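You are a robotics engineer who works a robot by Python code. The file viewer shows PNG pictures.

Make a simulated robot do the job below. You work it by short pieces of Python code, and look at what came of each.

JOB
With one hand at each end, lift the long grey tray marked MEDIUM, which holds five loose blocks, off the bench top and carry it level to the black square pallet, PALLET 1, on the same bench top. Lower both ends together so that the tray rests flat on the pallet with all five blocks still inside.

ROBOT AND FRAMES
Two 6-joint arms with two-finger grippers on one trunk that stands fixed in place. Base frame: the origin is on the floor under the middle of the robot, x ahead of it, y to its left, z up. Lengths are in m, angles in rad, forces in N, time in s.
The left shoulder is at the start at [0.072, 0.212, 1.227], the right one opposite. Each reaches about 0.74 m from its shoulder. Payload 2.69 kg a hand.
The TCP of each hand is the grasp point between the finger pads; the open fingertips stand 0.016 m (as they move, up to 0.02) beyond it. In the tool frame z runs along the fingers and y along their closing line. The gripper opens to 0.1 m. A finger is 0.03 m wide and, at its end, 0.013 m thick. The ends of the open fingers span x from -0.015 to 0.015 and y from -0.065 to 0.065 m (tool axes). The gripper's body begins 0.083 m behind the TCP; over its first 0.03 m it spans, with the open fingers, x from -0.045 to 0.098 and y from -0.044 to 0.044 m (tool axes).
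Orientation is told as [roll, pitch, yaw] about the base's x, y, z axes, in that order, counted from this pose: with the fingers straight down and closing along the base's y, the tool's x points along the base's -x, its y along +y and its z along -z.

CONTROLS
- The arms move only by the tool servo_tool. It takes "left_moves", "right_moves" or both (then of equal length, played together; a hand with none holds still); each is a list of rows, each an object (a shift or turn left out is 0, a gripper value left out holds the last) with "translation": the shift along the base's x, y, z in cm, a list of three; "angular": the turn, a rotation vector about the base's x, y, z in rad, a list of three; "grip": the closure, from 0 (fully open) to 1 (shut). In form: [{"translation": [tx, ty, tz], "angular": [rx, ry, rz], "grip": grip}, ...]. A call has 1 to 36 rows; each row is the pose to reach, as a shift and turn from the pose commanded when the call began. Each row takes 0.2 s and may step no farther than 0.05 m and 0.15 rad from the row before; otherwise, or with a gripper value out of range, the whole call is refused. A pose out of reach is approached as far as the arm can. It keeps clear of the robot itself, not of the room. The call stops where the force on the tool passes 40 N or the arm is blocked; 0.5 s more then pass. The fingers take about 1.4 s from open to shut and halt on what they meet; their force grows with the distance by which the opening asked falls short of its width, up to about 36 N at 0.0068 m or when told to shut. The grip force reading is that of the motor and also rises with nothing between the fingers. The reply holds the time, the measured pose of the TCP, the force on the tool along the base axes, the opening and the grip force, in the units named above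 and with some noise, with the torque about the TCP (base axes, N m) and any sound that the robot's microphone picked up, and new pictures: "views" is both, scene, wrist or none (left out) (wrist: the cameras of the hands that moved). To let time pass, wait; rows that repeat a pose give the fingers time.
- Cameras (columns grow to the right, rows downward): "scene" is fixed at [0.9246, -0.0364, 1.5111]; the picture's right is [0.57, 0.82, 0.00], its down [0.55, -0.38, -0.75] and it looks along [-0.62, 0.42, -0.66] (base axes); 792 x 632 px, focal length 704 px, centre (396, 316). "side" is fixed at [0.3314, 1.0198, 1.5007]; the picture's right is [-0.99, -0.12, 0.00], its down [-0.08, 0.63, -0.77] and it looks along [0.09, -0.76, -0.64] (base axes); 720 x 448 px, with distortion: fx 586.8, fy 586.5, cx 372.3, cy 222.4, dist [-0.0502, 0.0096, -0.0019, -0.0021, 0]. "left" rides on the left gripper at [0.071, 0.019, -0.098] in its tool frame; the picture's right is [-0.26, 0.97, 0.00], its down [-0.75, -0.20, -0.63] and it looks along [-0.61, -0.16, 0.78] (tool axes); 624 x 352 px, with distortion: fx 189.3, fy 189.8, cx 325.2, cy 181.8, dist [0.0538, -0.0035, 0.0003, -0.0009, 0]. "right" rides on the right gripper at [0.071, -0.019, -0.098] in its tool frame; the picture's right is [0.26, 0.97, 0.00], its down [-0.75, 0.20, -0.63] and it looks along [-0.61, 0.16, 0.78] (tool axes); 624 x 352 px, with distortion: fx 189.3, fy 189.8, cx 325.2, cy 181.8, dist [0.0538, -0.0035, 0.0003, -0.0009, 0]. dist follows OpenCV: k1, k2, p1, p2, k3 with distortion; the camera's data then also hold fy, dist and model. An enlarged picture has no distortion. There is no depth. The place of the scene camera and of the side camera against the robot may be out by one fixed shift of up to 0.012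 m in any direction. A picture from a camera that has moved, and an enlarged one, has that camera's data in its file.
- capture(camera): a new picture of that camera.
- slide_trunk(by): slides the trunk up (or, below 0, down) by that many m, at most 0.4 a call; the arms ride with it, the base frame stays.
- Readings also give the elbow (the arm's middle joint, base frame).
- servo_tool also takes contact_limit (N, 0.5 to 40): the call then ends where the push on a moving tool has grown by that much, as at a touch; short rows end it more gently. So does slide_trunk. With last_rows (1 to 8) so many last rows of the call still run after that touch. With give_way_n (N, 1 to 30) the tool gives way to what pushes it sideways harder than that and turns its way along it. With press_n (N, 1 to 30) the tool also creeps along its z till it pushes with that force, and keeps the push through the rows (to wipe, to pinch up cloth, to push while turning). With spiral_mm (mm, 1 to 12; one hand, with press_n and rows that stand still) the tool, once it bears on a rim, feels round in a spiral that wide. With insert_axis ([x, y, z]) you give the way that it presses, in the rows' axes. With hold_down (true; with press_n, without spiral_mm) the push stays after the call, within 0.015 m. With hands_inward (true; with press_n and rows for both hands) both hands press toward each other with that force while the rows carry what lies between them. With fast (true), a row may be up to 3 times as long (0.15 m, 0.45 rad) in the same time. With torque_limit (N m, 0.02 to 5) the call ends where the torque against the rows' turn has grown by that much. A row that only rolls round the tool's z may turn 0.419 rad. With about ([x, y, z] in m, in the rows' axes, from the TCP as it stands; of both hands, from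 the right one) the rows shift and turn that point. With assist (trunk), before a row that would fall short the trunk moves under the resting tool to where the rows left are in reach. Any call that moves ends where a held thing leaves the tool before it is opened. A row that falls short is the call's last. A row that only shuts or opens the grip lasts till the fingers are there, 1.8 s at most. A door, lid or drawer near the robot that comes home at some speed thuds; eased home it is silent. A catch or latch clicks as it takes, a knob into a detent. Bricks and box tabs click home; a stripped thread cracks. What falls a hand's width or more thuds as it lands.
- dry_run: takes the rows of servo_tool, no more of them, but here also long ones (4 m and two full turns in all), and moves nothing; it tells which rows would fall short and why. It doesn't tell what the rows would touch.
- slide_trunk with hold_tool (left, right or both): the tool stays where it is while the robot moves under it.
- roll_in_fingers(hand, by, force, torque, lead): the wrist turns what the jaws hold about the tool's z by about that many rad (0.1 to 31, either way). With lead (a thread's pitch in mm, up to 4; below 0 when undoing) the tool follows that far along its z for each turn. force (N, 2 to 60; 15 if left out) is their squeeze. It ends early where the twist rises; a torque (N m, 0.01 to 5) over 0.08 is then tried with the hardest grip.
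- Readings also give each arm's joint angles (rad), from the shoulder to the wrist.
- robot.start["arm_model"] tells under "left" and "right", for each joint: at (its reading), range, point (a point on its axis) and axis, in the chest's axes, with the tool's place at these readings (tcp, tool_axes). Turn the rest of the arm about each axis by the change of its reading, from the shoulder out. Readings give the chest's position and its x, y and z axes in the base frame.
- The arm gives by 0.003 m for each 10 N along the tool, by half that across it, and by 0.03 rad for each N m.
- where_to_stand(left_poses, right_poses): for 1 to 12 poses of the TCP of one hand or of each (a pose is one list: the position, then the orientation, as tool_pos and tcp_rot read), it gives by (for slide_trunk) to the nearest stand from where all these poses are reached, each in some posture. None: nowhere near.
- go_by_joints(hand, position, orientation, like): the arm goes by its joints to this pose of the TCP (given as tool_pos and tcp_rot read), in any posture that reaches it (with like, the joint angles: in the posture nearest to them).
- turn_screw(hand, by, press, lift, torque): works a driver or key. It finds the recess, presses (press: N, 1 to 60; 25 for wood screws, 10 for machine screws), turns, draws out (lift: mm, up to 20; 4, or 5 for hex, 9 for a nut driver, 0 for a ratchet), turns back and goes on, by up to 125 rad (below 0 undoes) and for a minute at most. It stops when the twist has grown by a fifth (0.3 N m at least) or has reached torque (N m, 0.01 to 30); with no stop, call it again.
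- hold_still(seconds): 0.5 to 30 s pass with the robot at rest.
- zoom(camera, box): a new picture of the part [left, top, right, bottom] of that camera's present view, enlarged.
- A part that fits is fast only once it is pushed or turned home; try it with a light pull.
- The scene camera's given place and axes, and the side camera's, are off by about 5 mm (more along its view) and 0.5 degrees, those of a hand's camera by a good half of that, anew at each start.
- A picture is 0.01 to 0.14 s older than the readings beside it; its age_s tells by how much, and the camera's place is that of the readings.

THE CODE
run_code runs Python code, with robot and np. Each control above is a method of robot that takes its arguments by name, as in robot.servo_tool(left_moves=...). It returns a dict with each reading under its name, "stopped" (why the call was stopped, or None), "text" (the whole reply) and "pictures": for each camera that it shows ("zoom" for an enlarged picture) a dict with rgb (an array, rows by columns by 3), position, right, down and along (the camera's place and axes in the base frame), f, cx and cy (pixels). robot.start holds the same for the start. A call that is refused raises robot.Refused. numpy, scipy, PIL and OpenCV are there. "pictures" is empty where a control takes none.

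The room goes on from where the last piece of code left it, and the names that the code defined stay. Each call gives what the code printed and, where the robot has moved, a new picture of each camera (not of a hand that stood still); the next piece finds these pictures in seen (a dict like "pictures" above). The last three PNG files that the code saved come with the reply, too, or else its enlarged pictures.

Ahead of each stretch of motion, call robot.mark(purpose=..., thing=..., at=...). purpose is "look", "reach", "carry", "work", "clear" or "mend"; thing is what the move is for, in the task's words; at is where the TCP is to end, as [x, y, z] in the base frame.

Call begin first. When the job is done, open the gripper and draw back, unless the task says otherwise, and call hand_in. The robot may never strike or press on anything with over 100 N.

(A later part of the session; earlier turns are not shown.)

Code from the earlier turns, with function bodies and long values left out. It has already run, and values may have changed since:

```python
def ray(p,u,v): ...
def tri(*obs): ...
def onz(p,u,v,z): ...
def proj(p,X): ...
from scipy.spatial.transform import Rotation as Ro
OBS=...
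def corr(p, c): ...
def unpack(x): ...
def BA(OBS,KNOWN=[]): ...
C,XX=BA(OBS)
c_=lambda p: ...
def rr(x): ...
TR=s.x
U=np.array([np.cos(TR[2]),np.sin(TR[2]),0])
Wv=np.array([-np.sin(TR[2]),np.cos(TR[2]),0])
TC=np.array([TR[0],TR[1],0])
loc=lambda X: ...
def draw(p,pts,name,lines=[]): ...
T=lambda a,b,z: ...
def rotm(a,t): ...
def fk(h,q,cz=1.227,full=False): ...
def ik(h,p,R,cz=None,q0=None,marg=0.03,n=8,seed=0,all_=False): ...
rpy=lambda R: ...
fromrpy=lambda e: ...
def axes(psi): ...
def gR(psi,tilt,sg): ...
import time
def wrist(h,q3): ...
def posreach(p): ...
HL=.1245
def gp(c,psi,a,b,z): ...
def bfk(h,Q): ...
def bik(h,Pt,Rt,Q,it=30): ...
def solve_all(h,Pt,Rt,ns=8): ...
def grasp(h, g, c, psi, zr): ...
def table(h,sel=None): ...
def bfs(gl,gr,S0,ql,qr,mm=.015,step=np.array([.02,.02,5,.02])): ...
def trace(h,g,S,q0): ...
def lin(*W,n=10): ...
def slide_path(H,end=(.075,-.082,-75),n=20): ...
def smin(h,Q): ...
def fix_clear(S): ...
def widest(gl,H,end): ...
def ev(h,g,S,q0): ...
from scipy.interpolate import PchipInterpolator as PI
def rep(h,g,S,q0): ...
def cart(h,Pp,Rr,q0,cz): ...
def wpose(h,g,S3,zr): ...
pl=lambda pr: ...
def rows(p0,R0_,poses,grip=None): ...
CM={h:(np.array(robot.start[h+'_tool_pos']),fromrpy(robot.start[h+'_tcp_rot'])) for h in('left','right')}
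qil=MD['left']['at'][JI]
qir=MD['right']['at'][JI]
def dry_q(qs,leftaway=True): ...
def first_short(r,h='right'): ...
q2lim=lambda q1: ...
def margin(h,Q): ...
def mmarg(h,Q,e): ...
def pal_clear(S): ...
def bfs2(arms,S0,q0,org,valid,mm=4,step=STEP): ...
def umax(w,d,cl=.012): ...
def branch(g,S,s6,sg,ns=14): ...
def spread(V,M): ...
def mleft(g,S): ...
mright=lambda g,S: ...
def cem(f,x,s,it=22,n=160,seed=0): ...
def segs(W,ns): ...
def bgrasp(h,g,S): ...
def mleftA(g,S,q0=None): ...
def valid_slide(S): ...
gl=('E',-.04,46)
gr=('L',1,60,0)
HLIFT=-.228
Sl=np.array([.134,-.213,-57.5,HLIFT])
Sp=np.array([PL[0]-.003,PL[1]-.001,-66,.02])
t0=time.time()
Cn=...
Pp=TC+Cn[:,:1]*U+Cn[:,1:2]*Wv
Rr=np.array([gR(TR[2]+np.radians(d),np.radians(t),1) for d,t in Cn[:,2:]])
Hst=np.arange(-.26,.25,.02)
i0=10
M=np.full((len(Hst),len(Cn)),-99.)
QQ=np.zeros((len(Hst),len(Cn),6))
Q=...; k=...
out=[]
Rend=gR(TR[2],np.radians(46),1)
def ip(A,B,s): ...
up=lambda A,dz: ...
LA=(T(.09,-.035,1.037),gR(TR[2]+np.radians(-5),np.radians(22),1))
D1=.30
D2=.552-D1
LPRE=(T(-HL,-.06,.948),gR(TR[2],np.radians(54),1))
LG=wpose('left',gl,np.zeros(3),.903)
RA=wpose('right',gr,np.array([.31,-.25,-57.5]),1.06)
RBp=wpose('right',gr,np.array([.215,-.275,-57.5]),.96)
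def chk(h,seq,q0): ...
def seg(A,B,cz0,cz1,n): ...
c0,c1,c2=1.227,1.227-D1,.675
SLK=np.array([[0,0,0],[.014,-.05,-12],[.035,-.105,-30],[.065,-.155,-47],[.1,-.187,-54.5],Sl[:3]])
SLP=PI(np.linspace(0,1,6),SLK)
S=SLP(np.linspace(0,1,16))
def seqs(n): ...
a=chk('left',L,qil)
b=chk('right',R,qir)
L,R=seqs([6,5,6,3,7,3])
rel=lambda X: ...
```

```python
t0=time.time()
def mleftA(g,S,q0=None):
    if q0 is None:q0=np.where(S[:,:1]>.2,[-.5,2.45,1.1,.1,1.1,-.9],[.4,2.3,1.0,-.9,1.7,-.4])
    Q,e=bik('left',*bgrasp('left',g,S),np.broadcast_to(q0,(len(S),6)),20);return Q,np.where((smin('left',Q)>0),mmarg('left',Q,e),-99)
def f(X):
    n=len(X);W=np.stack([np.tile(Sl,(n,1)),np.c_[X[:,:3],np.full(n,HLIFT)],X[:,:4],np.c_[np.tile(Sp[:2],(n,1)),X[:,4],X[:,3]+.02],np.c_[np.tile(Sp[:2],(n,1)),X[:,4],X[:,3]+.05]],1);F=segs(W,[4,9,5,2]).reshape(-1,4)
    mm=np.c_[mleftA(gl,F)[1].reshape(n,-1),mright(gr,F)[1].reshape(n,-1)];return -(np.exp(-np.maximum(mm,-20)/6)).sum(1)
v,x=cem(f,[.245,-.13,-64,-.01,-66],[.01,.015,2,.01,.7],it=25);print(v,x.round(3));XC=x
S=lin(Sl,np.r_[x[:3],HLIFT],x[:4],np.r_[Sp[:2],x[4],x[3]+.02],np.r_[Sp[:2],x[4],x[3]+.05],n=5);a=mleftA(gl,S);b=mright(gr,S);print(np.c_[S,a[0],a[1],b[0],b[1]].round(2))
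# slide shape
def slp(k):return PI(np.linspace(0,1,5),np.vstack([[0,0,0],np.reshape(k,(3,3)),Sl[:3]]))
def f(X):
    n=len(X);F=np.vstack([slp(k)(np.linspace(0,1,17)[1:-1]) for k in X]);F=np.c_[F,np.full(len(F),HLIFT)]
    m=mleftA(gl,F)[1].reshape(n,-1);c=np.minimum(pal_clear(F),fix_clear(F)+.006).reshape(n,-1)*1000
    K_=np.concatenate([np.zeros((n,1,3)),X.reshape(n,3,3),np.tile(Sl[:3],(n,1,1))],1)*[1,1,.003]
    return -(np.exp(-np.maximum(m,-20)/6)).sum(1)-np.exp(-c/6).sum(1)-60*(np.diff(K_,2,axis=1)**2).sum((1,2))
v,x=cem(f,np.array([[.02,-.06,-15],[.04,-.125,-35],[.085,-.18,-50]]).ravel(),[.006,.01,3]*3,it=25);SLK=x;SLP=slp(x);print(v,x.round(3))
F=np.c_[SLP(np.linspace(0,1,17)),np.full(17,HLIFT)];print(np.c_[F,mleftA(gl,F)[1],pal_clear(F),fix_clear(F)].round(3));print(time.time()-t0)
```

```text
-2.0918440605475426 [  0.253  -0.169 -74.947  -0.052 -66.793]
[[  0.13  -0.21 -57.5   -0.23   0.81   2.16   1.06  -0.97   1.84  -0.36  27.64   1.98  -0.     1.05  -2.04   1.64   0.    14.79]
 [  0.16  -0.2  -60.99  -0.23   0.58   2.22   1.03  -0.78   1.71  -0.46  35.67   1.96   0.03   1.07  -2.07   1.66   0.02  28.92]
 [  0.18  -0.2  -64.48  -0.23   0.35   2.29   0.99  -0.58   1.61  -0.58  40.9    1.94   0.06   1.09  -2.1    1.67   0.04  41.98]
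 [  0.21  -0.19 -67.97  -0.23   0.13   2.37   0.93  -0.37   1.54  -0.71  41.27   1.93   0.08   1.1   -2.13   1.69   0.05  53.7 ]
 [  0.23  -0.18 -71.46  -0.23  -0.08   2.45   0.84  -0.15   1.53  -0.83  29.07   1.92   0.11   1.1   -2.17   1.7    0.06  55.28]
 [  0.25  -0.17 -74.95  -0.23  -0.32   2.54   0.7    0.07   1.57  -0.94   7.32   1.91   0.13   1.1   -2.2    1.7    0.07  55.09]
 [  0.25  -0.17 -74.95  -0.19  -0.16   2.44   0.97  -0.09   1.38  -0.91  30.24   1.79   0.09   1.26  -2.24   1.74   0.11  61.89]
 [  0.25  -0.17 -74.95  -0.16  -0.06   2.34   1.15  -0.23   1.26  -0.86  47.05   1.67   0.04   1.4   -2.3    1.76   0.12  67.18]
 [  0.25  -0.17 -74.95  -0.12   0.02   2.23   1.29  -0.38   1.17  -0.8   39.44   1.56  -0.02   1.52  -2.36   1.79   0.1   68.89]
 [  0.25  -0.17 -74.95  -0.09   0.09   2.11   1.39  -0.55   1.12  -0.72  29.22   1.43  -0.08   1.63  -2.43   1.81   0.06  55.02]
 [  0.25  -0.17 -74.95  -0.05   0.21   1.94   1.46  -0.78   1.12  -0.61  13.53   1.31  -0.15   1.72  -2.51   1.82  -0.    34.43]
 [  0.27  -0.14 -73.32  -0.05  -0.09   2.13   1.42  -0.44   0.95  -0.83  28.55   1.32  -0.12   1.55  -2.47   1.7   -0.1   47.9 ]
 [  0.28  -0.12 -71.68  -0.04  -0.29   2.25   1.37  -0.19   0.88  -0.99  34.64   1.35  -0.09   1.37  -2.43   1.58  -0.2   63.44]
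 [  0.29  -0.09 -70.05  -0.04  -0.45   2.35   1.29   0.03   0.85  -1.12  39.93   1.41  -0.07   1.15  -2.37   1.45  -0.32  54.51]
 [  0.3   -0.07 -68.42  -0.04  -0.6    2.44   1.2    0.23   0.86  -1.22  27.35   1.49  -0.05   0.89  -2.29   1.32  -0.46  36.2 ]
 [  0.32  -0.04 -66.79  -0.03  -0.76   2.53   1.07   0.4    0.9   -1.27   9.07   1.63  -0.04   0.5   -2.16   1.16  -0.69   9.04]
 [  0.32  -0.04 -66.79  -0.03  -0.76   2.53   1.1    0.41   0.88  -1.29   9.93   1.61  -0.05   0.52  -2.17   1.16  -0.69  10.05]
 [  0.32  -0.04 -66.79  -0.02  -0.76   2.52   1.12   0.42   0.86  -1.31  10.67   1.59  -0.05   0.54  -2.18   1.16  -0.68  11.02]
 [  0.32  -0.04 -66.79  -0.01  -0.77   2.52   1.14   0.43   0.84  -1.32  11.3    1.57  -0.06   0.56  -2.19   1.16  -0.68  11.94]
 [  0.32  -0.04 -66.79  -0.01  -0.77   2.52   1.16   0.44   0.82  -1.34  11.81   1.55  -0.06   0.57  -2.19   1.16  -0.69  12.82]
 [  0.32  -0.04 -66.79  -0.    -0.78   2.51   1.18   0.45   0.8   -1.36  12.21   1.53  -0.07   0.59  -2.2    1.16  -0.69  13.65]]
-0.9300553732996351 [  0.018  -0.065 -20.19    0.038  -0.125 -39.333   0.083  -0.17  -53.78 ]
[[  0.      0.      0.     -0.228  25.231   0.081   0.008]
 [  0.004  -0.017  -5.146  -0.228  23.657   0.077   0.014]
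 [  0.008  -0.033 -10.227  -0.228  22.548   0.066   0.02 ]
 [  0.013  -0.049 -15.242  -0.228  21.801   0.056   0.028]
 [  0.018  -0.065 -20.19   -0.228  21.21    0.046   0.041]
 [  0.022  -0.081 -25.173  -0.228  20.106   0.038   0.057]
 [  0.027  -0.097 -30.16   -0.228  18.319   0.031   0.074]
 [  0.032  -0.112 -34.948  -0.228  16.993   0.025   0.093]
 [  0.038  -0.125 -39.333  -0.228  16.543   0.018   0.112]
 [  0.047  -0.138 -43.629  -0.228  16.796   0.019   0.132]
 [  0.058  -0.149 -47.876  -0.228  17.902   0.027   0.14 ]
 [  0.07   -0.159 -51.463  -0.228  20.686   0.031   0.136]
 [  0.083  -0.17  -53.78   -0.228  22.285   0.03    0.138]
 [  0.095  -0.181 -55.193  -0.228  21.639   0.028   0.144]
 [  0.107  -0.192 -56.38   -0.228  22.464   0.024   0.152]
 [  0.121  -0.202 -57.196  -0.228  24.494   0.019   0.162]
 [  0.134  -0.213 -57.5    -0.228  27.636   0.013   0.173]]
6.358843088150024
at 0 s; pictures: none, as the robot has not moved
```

```python
def f(X):
    n=len(X);W=np.stack([np.tile(Sl,(n,1)),np.c_[X[:,:3],np.full(n,HLIFT+.03)],X[:,:4],np.c_[np.tile(Sp[:2],(n,1)),X[:,4],X[:,3]+.035],np.c_[np.tile(Sp[:2],(n,1)),X[:,4],X[:,3]+.06]],1);F=segs(W,[4,9,5,2]).reshape(-1,4)
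    mm=np.c_[mleftA(gl,F)[1].reshape(n,-1),mright(gr,F)[1].reshape(n,-1)];return -(np.exp(-np.maximum(mm,-20)/6)).sum(1)-100*np.maximum(0,-.11-X[:,1])**2-.002*(X[:,2]+65)**2
v,XC=cem(f,[.245,-.13,-66,-.05,-66],[.01,.015,2,.01,.7],it=25);print(v,XC.round(3))
roll=lambda A,a:(A[0],A[1]@Ro.from_rotvec([0,0,a]).as_matrix())
def ipz(A,B,s,turn):
    # tool axis swings the short way; roll about it takes the sense nearest to 'turn'
    za,zb=A[1][:,2],B[1][:,2];ax=np.cross(za,zb);v=ax/np.linalg.norm(ax)*np.arccos(np.clip(za@zb,-1,1))
    r=Ro.from_matrix((Ro.from_rotvec(v).as_matrix()@A[1]).T@B[1]).as_rotvec()[2];r+=2*np.pi*np.round((turn-r)/(2*np.pi))
    return roll((A[0]+(B[0]-A[0])*s,Ro.from_rotvec(v*s).as_matrix()@A[1]),r*s)
LA=roll((T(.09,-.035,1.037),gR(TR[2]+np.radians(-5),np.radians(22),1)),1.6)
print(Ro.from_matrix(LA[1]@CM['left'][1].T).as_rotvec(),Ro.from_matrix(LPRE[1]@LA[1].T).as_rotvec())
qLA=cart('left',[LA[0]],[LA[1]],[-.7,2.35,1.68,-1.17,.53,-.73],c0)[0,:6];qLP=cart('left',[LPRE[0]],[LPRE[1]],[.78,2.33,.85,-1.59,1.7,0],c2)[0,:6];qRA=cart('right',[RA[0]],[RA[1]],[.61,-.04,1.67,-2.2,1.61,-.79],c0)[0,:6]
jseg=lambda h,qa,qb,cz,n:[(fk(h,qa+(qb-qa)*s,cz),cz) for s in np.linspace(0,1,n+1)[1:]]
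zseg=lambda A,B,cz,n,turn:[(ipz(A,B,s,turn),cz) for s in np.linspace(0,1,n+1)[1:]]
def seqs(n):
    L=zseg(CM['left'],LA,c0,n[0],-2.2)+seg(LA,LA,c0,c1,n[1])+zseg(LA,up(LPRE,D2),c1,n[2],-1.6)+seg(LPRE,LG,c2,c2,n[3])+[(wpose('left',gl,s,.903),c2) for s in SLP(np.linspace(0,1,n[4]+1)[1:])]
    R=jseg('right',qir,qRA,c0,n[0])+seg(RA,RA,c0,c1,n[1])+seg(RA,RBp,c1,c1,n[2])+seg(RBp,RBp,c1,c2,n[3])+seg(RBp,wpose('right',gr,Sl,.903),c2,c2,n[4])
    SC=lin(Sl,np.r_[XC[:3],HLIFT+.03],XC[:4],np.r_[Sp[:2],XC[4],XC[3]+.035],n=n[5])[1:]
    L+=[(wpose('left',gl,s,.903),.903+s[3]) for s in SC];R+=[(wpose('right',gr,s,.903),.903+s[3]) for s in SC];return L,R
L,R=seqs([8,4,8,2,4,4]);a=chk('left',L,qil);b=chk('right',R,qir);print(np.c_[a[:,:7],b[:,:7]].round(2))
L,R=seqs([6,5,6,3,7,3])
print(robot.dry_run(left_moves=rows(*CM['left'],rel(L)),right_moves=rows(*CM['right'],rel(R)))['text'])
print(robot.where_to_stand(left_poses=[pl(wpose('left',gl,Sl,.903))],right_poses=[pl(wpose('right',gr,Sl,.903))])['text'],robot.where_to_stand(left_poses=[pl(LG)])['text'])
```

```text
-0.970281715513525 [  0.261  -0.123 -68.063  -0.026 -66.401]
[-0.19378574 -0.43331375  2.2129177 ] [-0.44189644 -1.00354396  1.35237008]
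[[ 0.1   2.17  2.21 -1.06  1.29 -2.29 26.59  1.4  -0.09  0.76 -2.78  1.96 -2.39  6.64]
 [ 0.05  2.11  2.16 -1.17  1.29 -2.03 20.73  1.28 -0.08  0.89 -2.7   1.91 -2.16 16.76]
 [-0.01  2.08  2.1  -1.26  1.26 -1.8  16.96  1.17 -0.07  1.02 -2.61  1.86 -1.93 29.96]
 [-0.11  2.09  2.03 -1.32  1.17 -1.57 17.22  1.06 -0.06  1.15 -2.53  1.81 -1.7  46.28]
 [-0.24  2.14  1.95 -1.33  1.03 -1.35 22.35  0.94 -0.06  1.28 -2.45  1.76 -1.47 60.32]
 [-0.39  2.22  1.87 -1.31  0.86 -1.14 31.15  0.83 -0.05  1.41 -2.37  1.71 -1.25 61.74]
 [-0.54  2.29  1.78 -1.26  0.69 -0.92 33.39  0.72 -0.04  1.54 -2.29  1.66 -1.02 52.45]
 [-0.7   2.35  1.68 -1.17  0.53 -0.73 33.    0.61 -0.04  1.67 -2.2   1.61 -0.79 41.32]
 [-0.31  2.2   1.66 -1.26  0.94 -0.77 36.17  0.81  0.03  1.71 -2.12  1.68 -0.56 72.81]
 [-0.09  2.2   1.56 -1.19  1.2  -0.88 37.4   1.04  0.12  1.66 -2.02  1.71 -0.38 78.78]
 [-0.05  2.33  1.38 -1.01  1.33 -1.04 41.9   1.27  0.2   1.54 -1.92  1.72 -0.26 75.09]
 [-0.12  2.49  1.1  -0.81  1.48 -1.24 18.76  1.5   0.27  1.35 -1.85  1.73 -0.23 67.87]
 [ 0.03  2.44  1.11 -0.95  1.53 -1.02 31.3   1.46  0.24  1.43 -1.87  1.74 -0.19 71.03]
 [ 0.19  2.38  1.12 -1.09  1.59 -0.83 39.87  1.42  0.21  1.51 -1.9   1.75 -0.15 73.88]
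 [ 0.34  2.34  1.11 -1.22  1.65 -0.65 44.48  1.39  0.17  1.58 -1.93  1.76 -0.11 76.46]
 [ 0.48  2.31  1.09 -1.34  1.7  -0.49 39.73  1.35  0.13  1.65 -1.96  1.78 -0.08 78.78]
 [ 0.6   2.29  1.05 -1.44  1.74 -0.36 36.16  1.31  0.09  1.71 -2.    1.81 -0.06 80.87]
 [ 0.69  2.29  1.   -1.52  1.75 -0.23 34.07  1.27  0.04  1.78 -2.04  1.83 -0.05 81.53]
 [ 0.75  2.3   0.94 -1.57  1.74 -0.12 33.24  1.23 -0.02  1.84 -2.09  1.86 -0.04 59.89]
 [ 0.78  2.33  0.85 -1.59  1.7  -0.01 31.98  1.19 -0.08  1.89 -2.15  1.9  -0.04 39.73]
 [ 0.77  2.29  0.84 -1.62  1.74 -0.02 29.05  1.62  0.13  1.55 -1.92  1.8   0.1  75.46]
 [ 0.75  2.25  0.82 -1.63  1.76 -0.03 25.23  2.03  0.27  0.98 -1.81  1.76 -0.06 49.82]
 [ 0.86  2.21  0.72 -1.51  1.86 -0.35 21.21  2.01  0.2   1.02 -1.87  1.73 -0.03 53.29]
 [ 0.78  2.21  0.63 -1.25  1.93 -0.59 16.54  2.    0.13  1.04 -1.92  1.7  -0.01 54.03]
 [ 0.7   2.19  0.75 -1.01  1.91 -0.6  22.29  1.99  0.06  1.05 -1.98  1.67 -0.   35.7 ]
 [ 0.81  2.16  1.06 -0.97  1.84 -0.36 27.64  1.98 -0.    1.05 -2.04  1.64  0.   14.8 ]
 [ 0.55  2.21  1.04 -0.78  1.66 -0.46 34.96  1.94  0.02  1.01 -2.07  1.62 -0.05 30.01]
 [ 0.25  2.29  1.   -0.55  1.51 -0.6  41.13  1.92  0.04  0.95 -2.1   1.59 -0.11 42.7 ]
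 [-0.04  2.39  0.92 -0.28  1.42 -0.75 39.65  1.9   0.06  0.88 -2.13  1.55 -0.18 37.22]
 [-0.34  2.5   0.77  0.01  1.41 -0.91 18.09  1.9   0.08  0.78 -2.15  1.5  -0.25 28.11]
 [-0.2   2.39  1.04 -0.16  1.22 -0.86 41.25  1.74  0.03  0.99 -2.21  1.53 -0.2  47.76]
 [-0.11  2.27  1.22 -0.32  1.09 -0.81 39.1   1.59 -0.02  1.15 -2.28  1.55 -0.19 55.62]
 [-0.06  2.15  1.34 -0.48  1.   -0.75 29.7   1.45 -0.08  1.27 -2.35  1.56 -0.22 60.17]
 [-0.03  2.03  1.44 -0.64  0.93 -0.68 19.51  1.3  -0.14  1.37 -2.42  1.56 -0.27 48.82]
 [-0.29  2.18  1.41 -0.3   0.79 -0.92 28.39  1.33 -0.12  1.22 -2.39  1.47 -0.35 57.24]
 [-0.47  2.3   1.37 -0.    0.73 -1.12 33.51  1.36 -0.1   1.06 -2.35  1.37 -0.45 50.09]
 [-0.63  2.41  1.32  0.25  0.73 -1.28 32.92  1.42 -0.09  0.86 -2.29  1.27 -0.56 33.25]
 [-0.78  2.51  1.23  0.47  0.76 -1.39 13.76  1.51 -0.07  0.59 -2.2   1.15 -0.71 13.81]]
left hand would fall short: row 15, 25 (row 15: joint 5 at its end (1 is at the shoulder); short by 0.035 m and 4.503 rad; another posture of the arm reaches the last pose; with assist the robot looks for a place from which the rows are in reach)
by: None by: 0.0
at 0 s; pictures: scene, side
```

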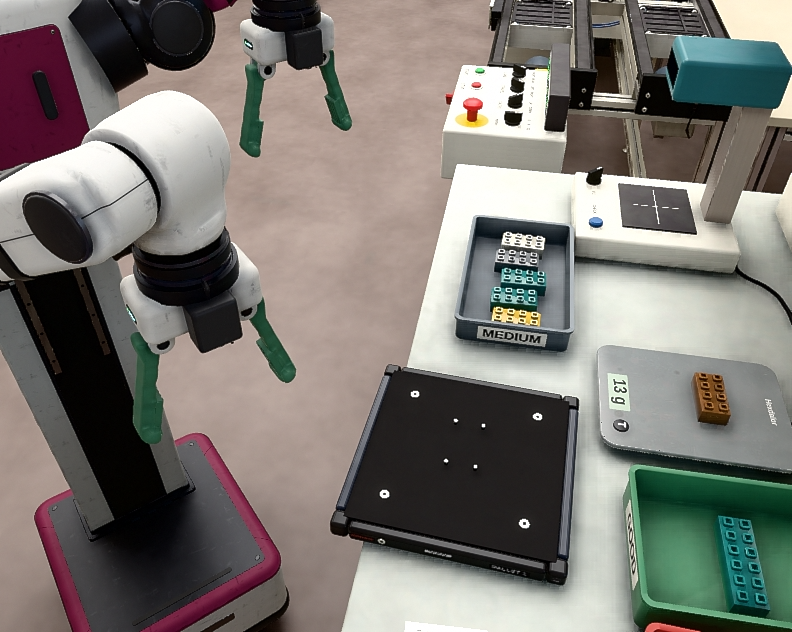

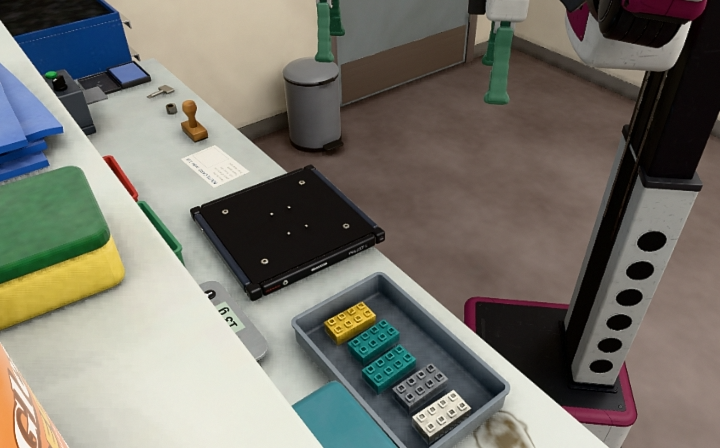

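```python
def rows(p0,R0_,poses,grip=None):
    o=[];pv=np.zeros(3)
    for i,(p,R) in enumerate(poses):
        v=Ro.from_matrix(R@R0_.T).as_rotvec();n=np.linalg.norm(v)
        if n>1e-6:
            v2=v*(n-2*np.pi)/n
            if np.linalg.norm(v2-pv)<np.linalg.norm(v-pv):v=v2
        pv=v;d={'translation':list(map(float,(p-p0)*100)),'angular':list(map(float,v))}
        if grip is not None:d['grip']=float(grip[i] if np.ndim(grip) else grip)
        o.append(d)
    return o
print(robot.dry_run(left_moves=rows(*CM['left'],rel(L)),right_moves=rows(*CM['right'],rel(R)))['text'])
print(robot.where_to_stand(left_poses=[pl(wpose('left',gl,Sl,.903+.552))],right_poses=[pl(wpose('right',gr,Sl,.903+.552))])['text'])
# link distances between the arms and from the bench along the route
L,R=seqs([8,4,8,2,8,4]);a=chk('left',L,qil);b=chk('right',R,qir)
def chain(h,q,cz):
    p,_,pts,_=fk(h,q,cz,True);P_=np.vstack([pts[1:5],p]);return np.vstack([np.linspace(x,y,8) for x,y in zip(P_,P_[1:])])
print([round(float(np.linalg.norm(chain('left',x[:6],l[1])[:,None]-chain('right',y[:6],l[1]),axis=2).min()),2) for x,y,l in zip(a,b,L)])
for x,y,l in list(zip(a,b,L))[::3]:print(l[1].__round__(2),loc(fk('left',x[:6],l[1],True)[2][2]).round(2),loc(fk('left',x[:6],l[1],True)[2][4]).round(2),loc(fk('right',y[:6],l[1],True)[2][2]).round(2),loc(fk('right',y[:6],l[1],True)[2][4]).round(2))
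```

```text
every row is in reach
by: 0.0
[0.35, 0.35, 0.35, 0.35, 0.36, 0.37, 0.38, 0.4, 0.4, 0.4, 0.4, 0.4, 0.42, 0.4, 0.39, 0.37, 0.35, 0.34, 0.32, 0.31, 0.34, 0.41, 0.41, 0.4, 0.39, 0.38, 0.37, 0.34, 0.29, 0.24, 0.24, 0.24, 0.24, 0.24, 0.24, 0.24, 0.24, 0.24, 0.24, 0.24, 0.24, 0.24]
1.23 [-0.11 -0.27  1.39] [ 0.12 -0.25  1.34] [ 0.47 -0.48  1.19] [ 0.48 -0.25  1.28]
1.23 [-0.11 -0.25  1.37] [ 0.1  -0.19  1.3 ] [ 0.48 -0.52  1.1 ] [ 0.51 -0.31  1.23]
1.23 [-0.07 -0.24  1.39] [ 0.09 -0.13  1.24] [ 0.46 -0.57  1.03] [ 0.52 -0.4   1.18]
1.08 [-0.1  -0.26  1.24] [ 0.08 -0.11  1.23] [ 0.52 -0.55  0.96] [ 0.52 -0.43  1.17]
0.93 [-0.08 -0.3   1.15] [ 0.06 -0.13  1.24] [ 0.54 -0.52  0.93] [ 0.5  -0.44  1.15]
0.93 [-0.13 -0.31  1.12] [-0.02 -0.17  1.28] [ 0.52 -0.51  0.89] [ 0.47 -0.45  1.12]
0.93 [-0.15 -0.33  1.11] [-0.1  -0.21  1.31] [ 0.49 -0.5   0.85] [ 0.43 -0.46  1.08]
0.68 [-0.15 -0.32  0.85] [-0.12 -0.19  1.05] [ 0.48 -0.52  0.84] [ 0.42 -0.46  1.07]
0.68 [-0.15 -0.31  0.84] [-0.18 -0.2   1.05] [ 0.46 -0.5   0.83] [ 0.39 -0.44  1.04]
0.68 [-0.14 -0.3   0.84] [-0.14 -0.18  1.05] [ 0.44 -0.49  0.81] [ 0.36 -0.41  1.02]
0.68 [-0.13 -0.3   0.86] [-0.06 -0.18  1.05] [ 0.44 -0.48  0.8 ] [ 0.36 -0.38  1.01]
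0.7 [-0.03 -0.27  0.92] [ 0.04 -0.08  1.05] [ 0.46 -0.49  0.82] [ 0.43 -0.34  1.01]
0.83 [-0.11 -0.26  0.99] [ 0.04 -0.08  1.05] [ 0.47 -0.47  0.81] [ 0.43 -0.34  1.01]
0.89 [-0.07 -0.24  1.06] [ 0.07 -0.04  1.05] [ 0.47 -0.48  0.85] [ 0.46 -0.3   1.01]
at 0 s; pictures: scene, side
```

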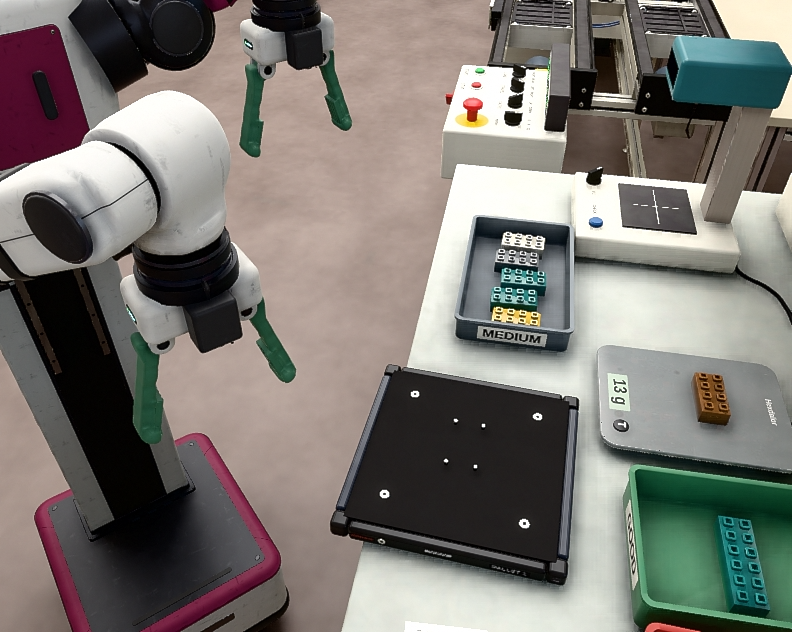

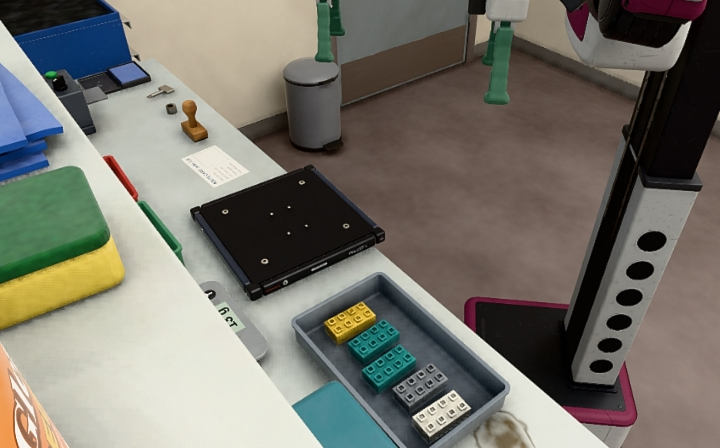

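```python
def ease(n,a=.2):
    t=(np.arange(n)+.5)/n;v=np.minimum(1,np.minimum(t,1-t)/a);return np.cumsum(v)/v.sum()
LOG=[]
def show(r):
    LOG.append(r);print('t',r['time'],'stopped',r['stopped'],'chest',r.get('chest position'))
    for h in('left','right'):
        if h+'_tool_pos' not in r:continue
        p=np.array(r[h+'_tool_pos']);e=Ro.from_matrix(fromrpy(r[h+'_tcp_rot'])@CM[h][1].T).as_rotvec()
        print(h,'loc',loc(p),'err mm',((p-CM[h][0])*1000).round(1),'rot',e.round(3),'F',r[h+'_ft_force'],'M',r[h+'_moment'],'gap',r[h+'_finger_gap'],r[h+'_gripper_force'],'q',r[h+'_joint angles'])
    ex=[l for l in r['text'].split('\n') if not l.startswith(('left_','right_','time','trunk travel','chest'))]
    if ex:print(ex)
def move(left=None,right=None,gl_=None,gr_=None,**kw):
    a={}
    if left is not None:a['left_moves']=rows(*CM['left'],left,gl_)
    if right is not None:a['right_moves']=rows(*CM['right'],right,gr_)
    d=robot.dry_run(**a)['text']
    if 'every row' not in d:raise Exception(d)
    r=robot.servo_tool(**a,**kw)
    if left is not None:CM['left']=left[-1]
    if right is not None:CM['right']=right[-1]
    show(r);return r
ss=ease(20,.18)
robot.mark(purpose='reach',thing='the two ends of the grey MEDIUM tray',at=list(map(float,LA[0])))
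r=move([ipz(CM['left'],LA,s,-2.2) for s in ss],[fk('right',qir+(qRA-qir)*s,c0) for s in ss[:-1]]+[RA],.84*ss,.84*ss)
```

```text
t 4.7 stopped None chest [-0.0005, 0.0007, 1.227]
left loc [ 0.0896 -0.0333  1.0371] err mm [0.9 1.5 0.1] rot [-0.001 -0.001  0.002] F [0.4, 1.0, 0.2] M [-0.03, 0.02, -0.01] gap 0.0155 0.1 q [-0.703, 2.36, 0.0, 1.677, -1.159, 0.527, -0.73]
right loc [ 0.4205 -0.2866  1.0637] err mm [-1.7 -0.9  0.7] rot [ 0.    -0.003  0.003] F [-0.3, 0.2, 0.2] M [0.02, 0.0, -0.01] gap 0.0156 0.0 q [0.602, -0.035, 0.0, 1.682, -2.199, 1.616, -0.792]
["left joints allow a turn about the tool's z of: [2.269, -3.665]", "right joints allow a turn about the tool's z of: [3.665, -2.094]"]
at 5 s; pictures: scene, right, left, side
```

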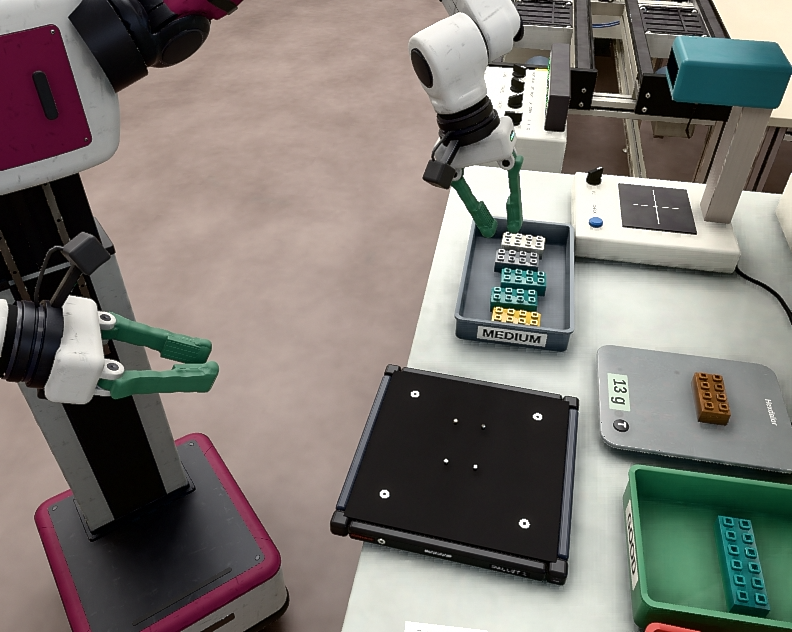

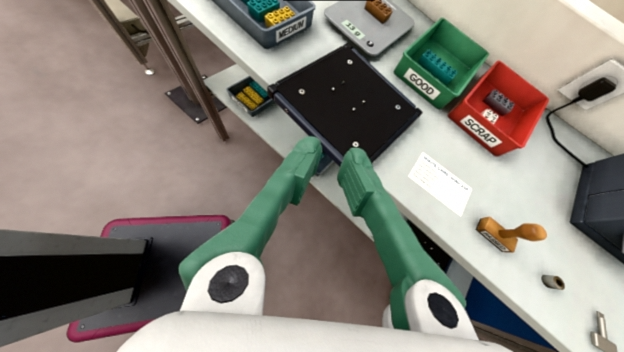

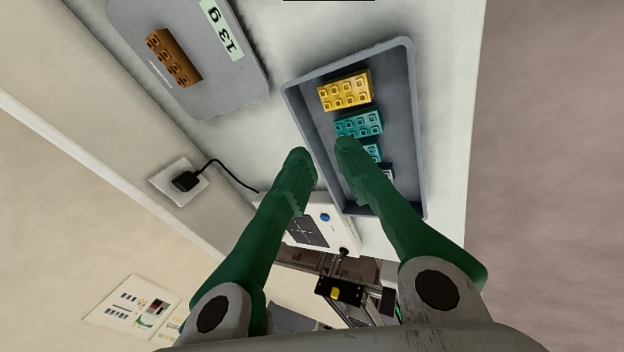

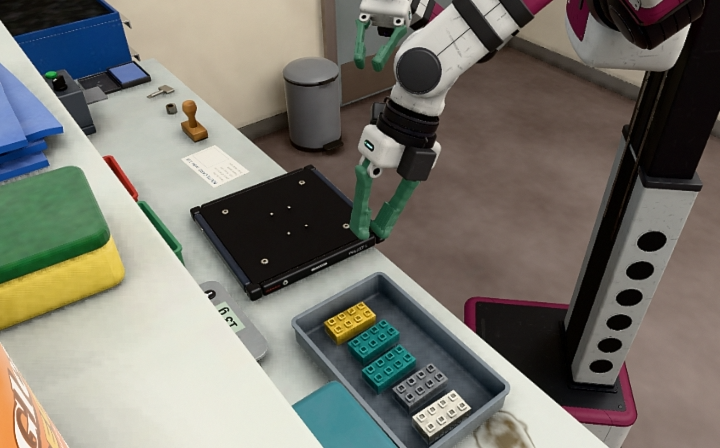

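```python
r=robot.slide_trunk(by=-D1,hold_tool='both');show(r)
def zm(cam,box):
    Z=robot.zoom(camera=cam,box=box)['pictures']['zoom'];Z['cam']=cam;return Z
Z20=zm('left',[260,25,450,145]);Z21=zm('right',[220,0,440,160]);Z22=zm('scene',[90,290,240,410])
print(robot.where_to_stand(left_poses=[pl(wpose('left',gl,Sl,.903))],right_poses=[pl(wpose('right',gr,Sl,.903))])['text'])
print([proj(c_(Z20),XX[k]).round() for k in('y0','y1','y2','y3')],[proj(c_(Z21),XX[k]).round() for k in('r0','r1','r2','r3','p0','p1','p2','p3')])
```

```text
t 9.7 stopped None chest [0.0003, 0.0003, 0.9266]
left loc [ 0.0895 -0.0335  1.0372] err mm [0.7 1.5 0.2] rot [-0.001 -0.001  0.001] F [0.2, 0.4, -0.4] M [0.04, -0.02, 0.01] gap 0.0155 0.1 q [-0.126, 2.496, 0.0, 1.094, -0.805, 1.473, -1.236]
right loc [ 0.4205 -0.2864  1.0627] err mm [-1.6 -0.8 -0.3] rot [-0.002 -0.001 -0.005] F [-0.2, 0.0, -0.3] M [-0.01, -0.02, 0.01] gap 0.0156 0.0 q [1.499, 0.276, 0.0, 1.358, -1.847, 1.733, -0.218]
by: None
[array([328., 218.]), array([224., 243.]), array([318., 177.]), array([211., 207.])] [array([238., 193.]), array([346., 127.]), array([362., 311.]), array([456., 227.]), array([309., 186.]), array([332., 171.]), array([357., 231.]), array([379., 214.])]
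at 10 s; pictures: scene, side, 089_zoom.png, 090_zoom.png, 091_zoom.png
```

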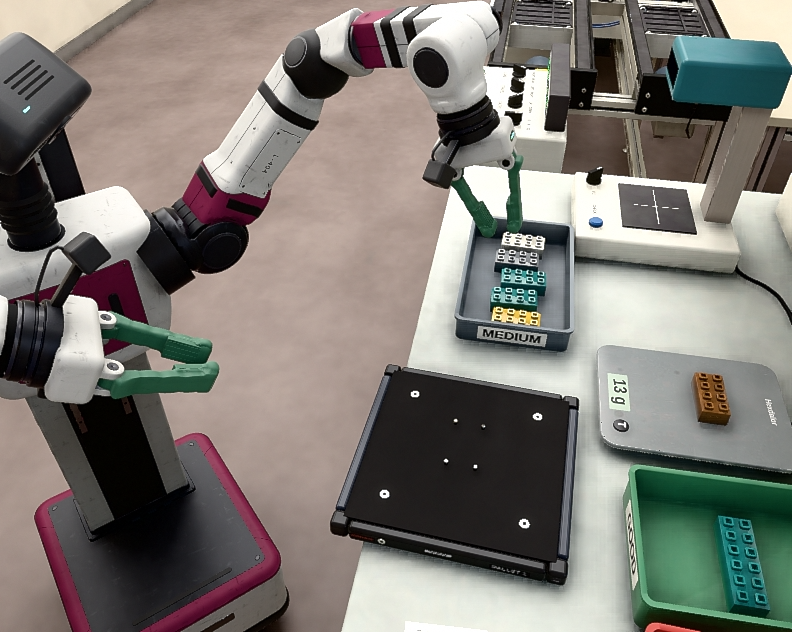

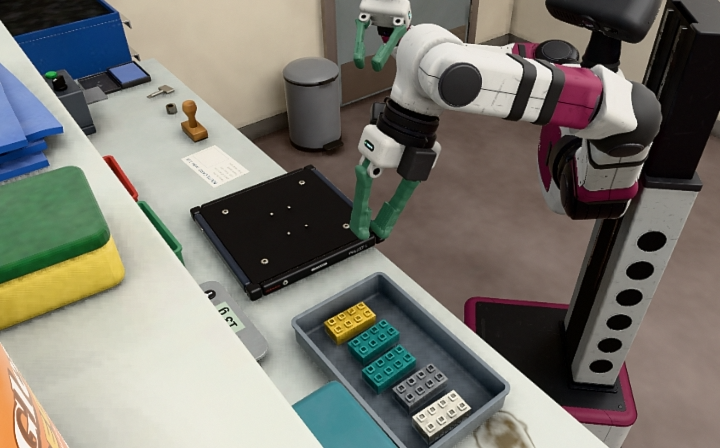

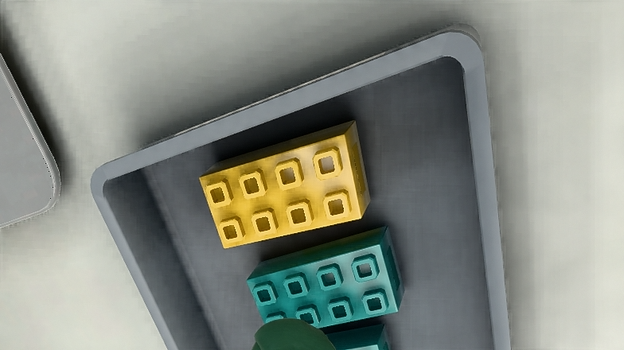

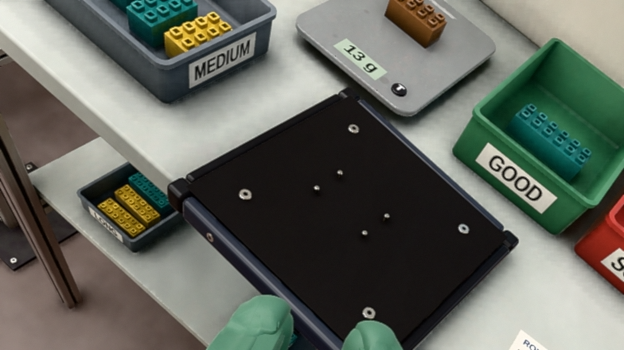

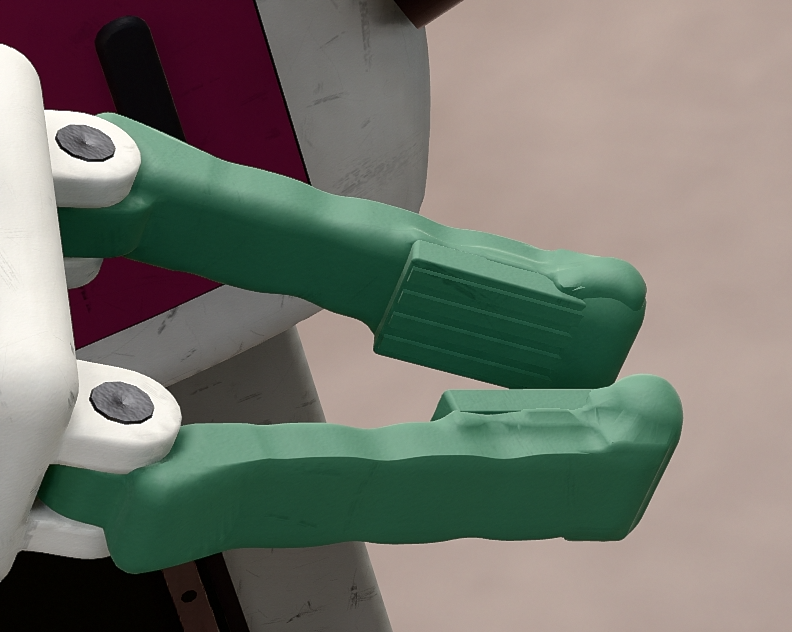

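```python
for dz in(-.148,-.048,-.02,0,.002,.02,.052,.152,.252):
    a,b=pl(wpose('left',gl,Sl,.903+dz)),pl(wpose('right',gr,Sl,.903+dz))
    print(dz,robot.where_to_stand(left_poses=[a],right_poses=[b])['text'],robot.where_to_stand(left_poses=[a])['text'],robot.where_to_stand(right_poses=[b])['text'])
for k,uv in zip(('y0','y1','y2','y3'),((336,206),(230,231),(327,164),(218,194))):OBS[k].append((Z20,*uv))
for k,uv in zip(('r0','r1','r2','r3','p0','p1','p2','p3'),((245,194),(353,129),(369,313),(463,229),(317,188),(340,173),(364,233),(387,216))):OBS[k].append((Z21,*uv))
C0,XX0=C,XX
C,XX=BA(OBS)
rr_=LOG[-1];pR=np.array(rr_['right_tool_pos']);RR_=fromrpy(rr_['right_tcp_rot'])
def ontool(Z,u,v,x,p=pR,R=RR_):
    o,d=ray(c_(Z),u,v);o=R.T@(o-p);d=R.T@d;return ((o+d*(x-o[0])/d[0])*1000).round(1)
for nm,uv,x in(('pad A back top',(411,258),.0125),('pad A front top',(585,304),.0125),('pad A back bottom',(376,351),-.0125),('pad A bottom',(510,387),-.0125),('tip A',(647,295),.0125),('pad B back',(447,391),.0125),('pad B front',(600,389),.0125),('tip B',(683,408),.0125),('bulb B in',(645,375),.0125),('pivot A',(86,143),.017),('pivot B',(121,401),.017)):print(nm,ontool(Z22,*uv,x))
Z23=zm('right',[250,120,420,240]);Z24=zm('side',[330,160,440,250]);Z25=zm('scene',[445,165,545,245])
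```

```text
-0.148 by: -0.4 by: 0.2 by: -0.3
-0.048 by: -0.3 by: 0.3 by: -0.2
-0.02 by: -0.3 by: 0.3 by: -0.2
0 by: None by: 0.3 by: -0.2
0.002 by: None by: 0.3 by: -0.2
0.02 by: None by: 0.3 by: -0.2
0.052 by: -0.2 by: 0.4 by: -0.1
0.152 by: -0.1 by: -0.1 by: 0.0
0.252 by: 0.0 by: 0.0 by: 0.1
cost 22.854754740468664 197
scene [-0.0004  0.0011 -0.0038  0.0122 -0.0007 -0.0041]
side [ 0.0015  0.0012  0.002   0.0004 -0.0054 -0.0027]
left [-0.0012  0.0023  0.0003 -0.0027 -0.0006  0.0028]
right [-0.0031  0.0003 -0.0024  0.0009 -0.0031 -0.0049]
shift [-0.0014 -0.0052 -0.0054]
r0 [0.4638 0.3006 0.8859] [0.0006 0.0007 0.0014]
r1 [0.5725 0.3974 0.8858] [0.0007 0.0009 0.0014]
r2 [0.5609 0.1918 0.8859] [0.0008 0.0007 0.0014]
r3 [0.6697 0.2887 0.8858] [0.0009 0.001  0.0014]
p0 [0.5264 0.3127 0.8901] [0.0006 0.0007 0.0014]
p1 [0.5502 0.3341 0.89  ] [0.0006 0.0007 0.0014]
p2 [0.5657 0.2689 0.89  ] [0.0007 0.0007 0.0014]
p3 [0.5895 0.2902 0.89  ] [0.0007 0.0008 0.0014]
w0 [0.2745 0.6129 0.8896] [0.0005 0.0009 0.0015]
w1 [0.3099 0.6453 0.8896] [0.0005 0.001  0.0015]
w2 [0.2851 0.6009 0.8894] [0.0005 0.0009 0.0015]
w3 [0.3206 0.6334 0.8893] [0.0005 0.0009 0.0015]
g0 [0.3026 0.5748 0.8897] [0.0004 0.0008 0.0015]
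g1 [0.3365 0.6085 0.8895] [0.0004 0.0009 0.0015]
g2 [0.3138 0.5636 0.8894] [0.0004 0.0008 0.0015]
g3 [0.3476 0.5976 0.8895] [0.0004 0.0009 0.0015]
y0 [0.4043 0.4831 0.8896] [0.0004 0.0007 0.0015]
y1 [0.4387 0.5162 0.8897] [0.0004 0.0008 0.0015]
y2 [0.4152 0.4715 0.8896] [0.0004 0.0007 0.0015]
y3 [0.4498 0.5045 0.8897] [0.0004 0.0008 0.0015]
pad A back top [ 12.5 -15.5 -25.5]
pad A front top [ 12.5 -10.2   3.8]
pad A back bottom [-12.5 -21.1 -22.4]
pad A bottom [-12.5 -16.4   0.4]
tip A [ 12.5 -15.4  15.9]
pad B back [ 12.5  18.2 -24.5]
pad B front [12.5 12.3  2.3]
tip B [12.5 14.3 16.4]
bulb B in [12.5  6.9 11.2]
pivot A [ 17.  -26.5 -78.3]
pivot B [ 17.   36.5 -78.2]
at 10 s; pictures: scene, side, 121_zoom.png, 122_zoom.png, 123_zoom.png
```

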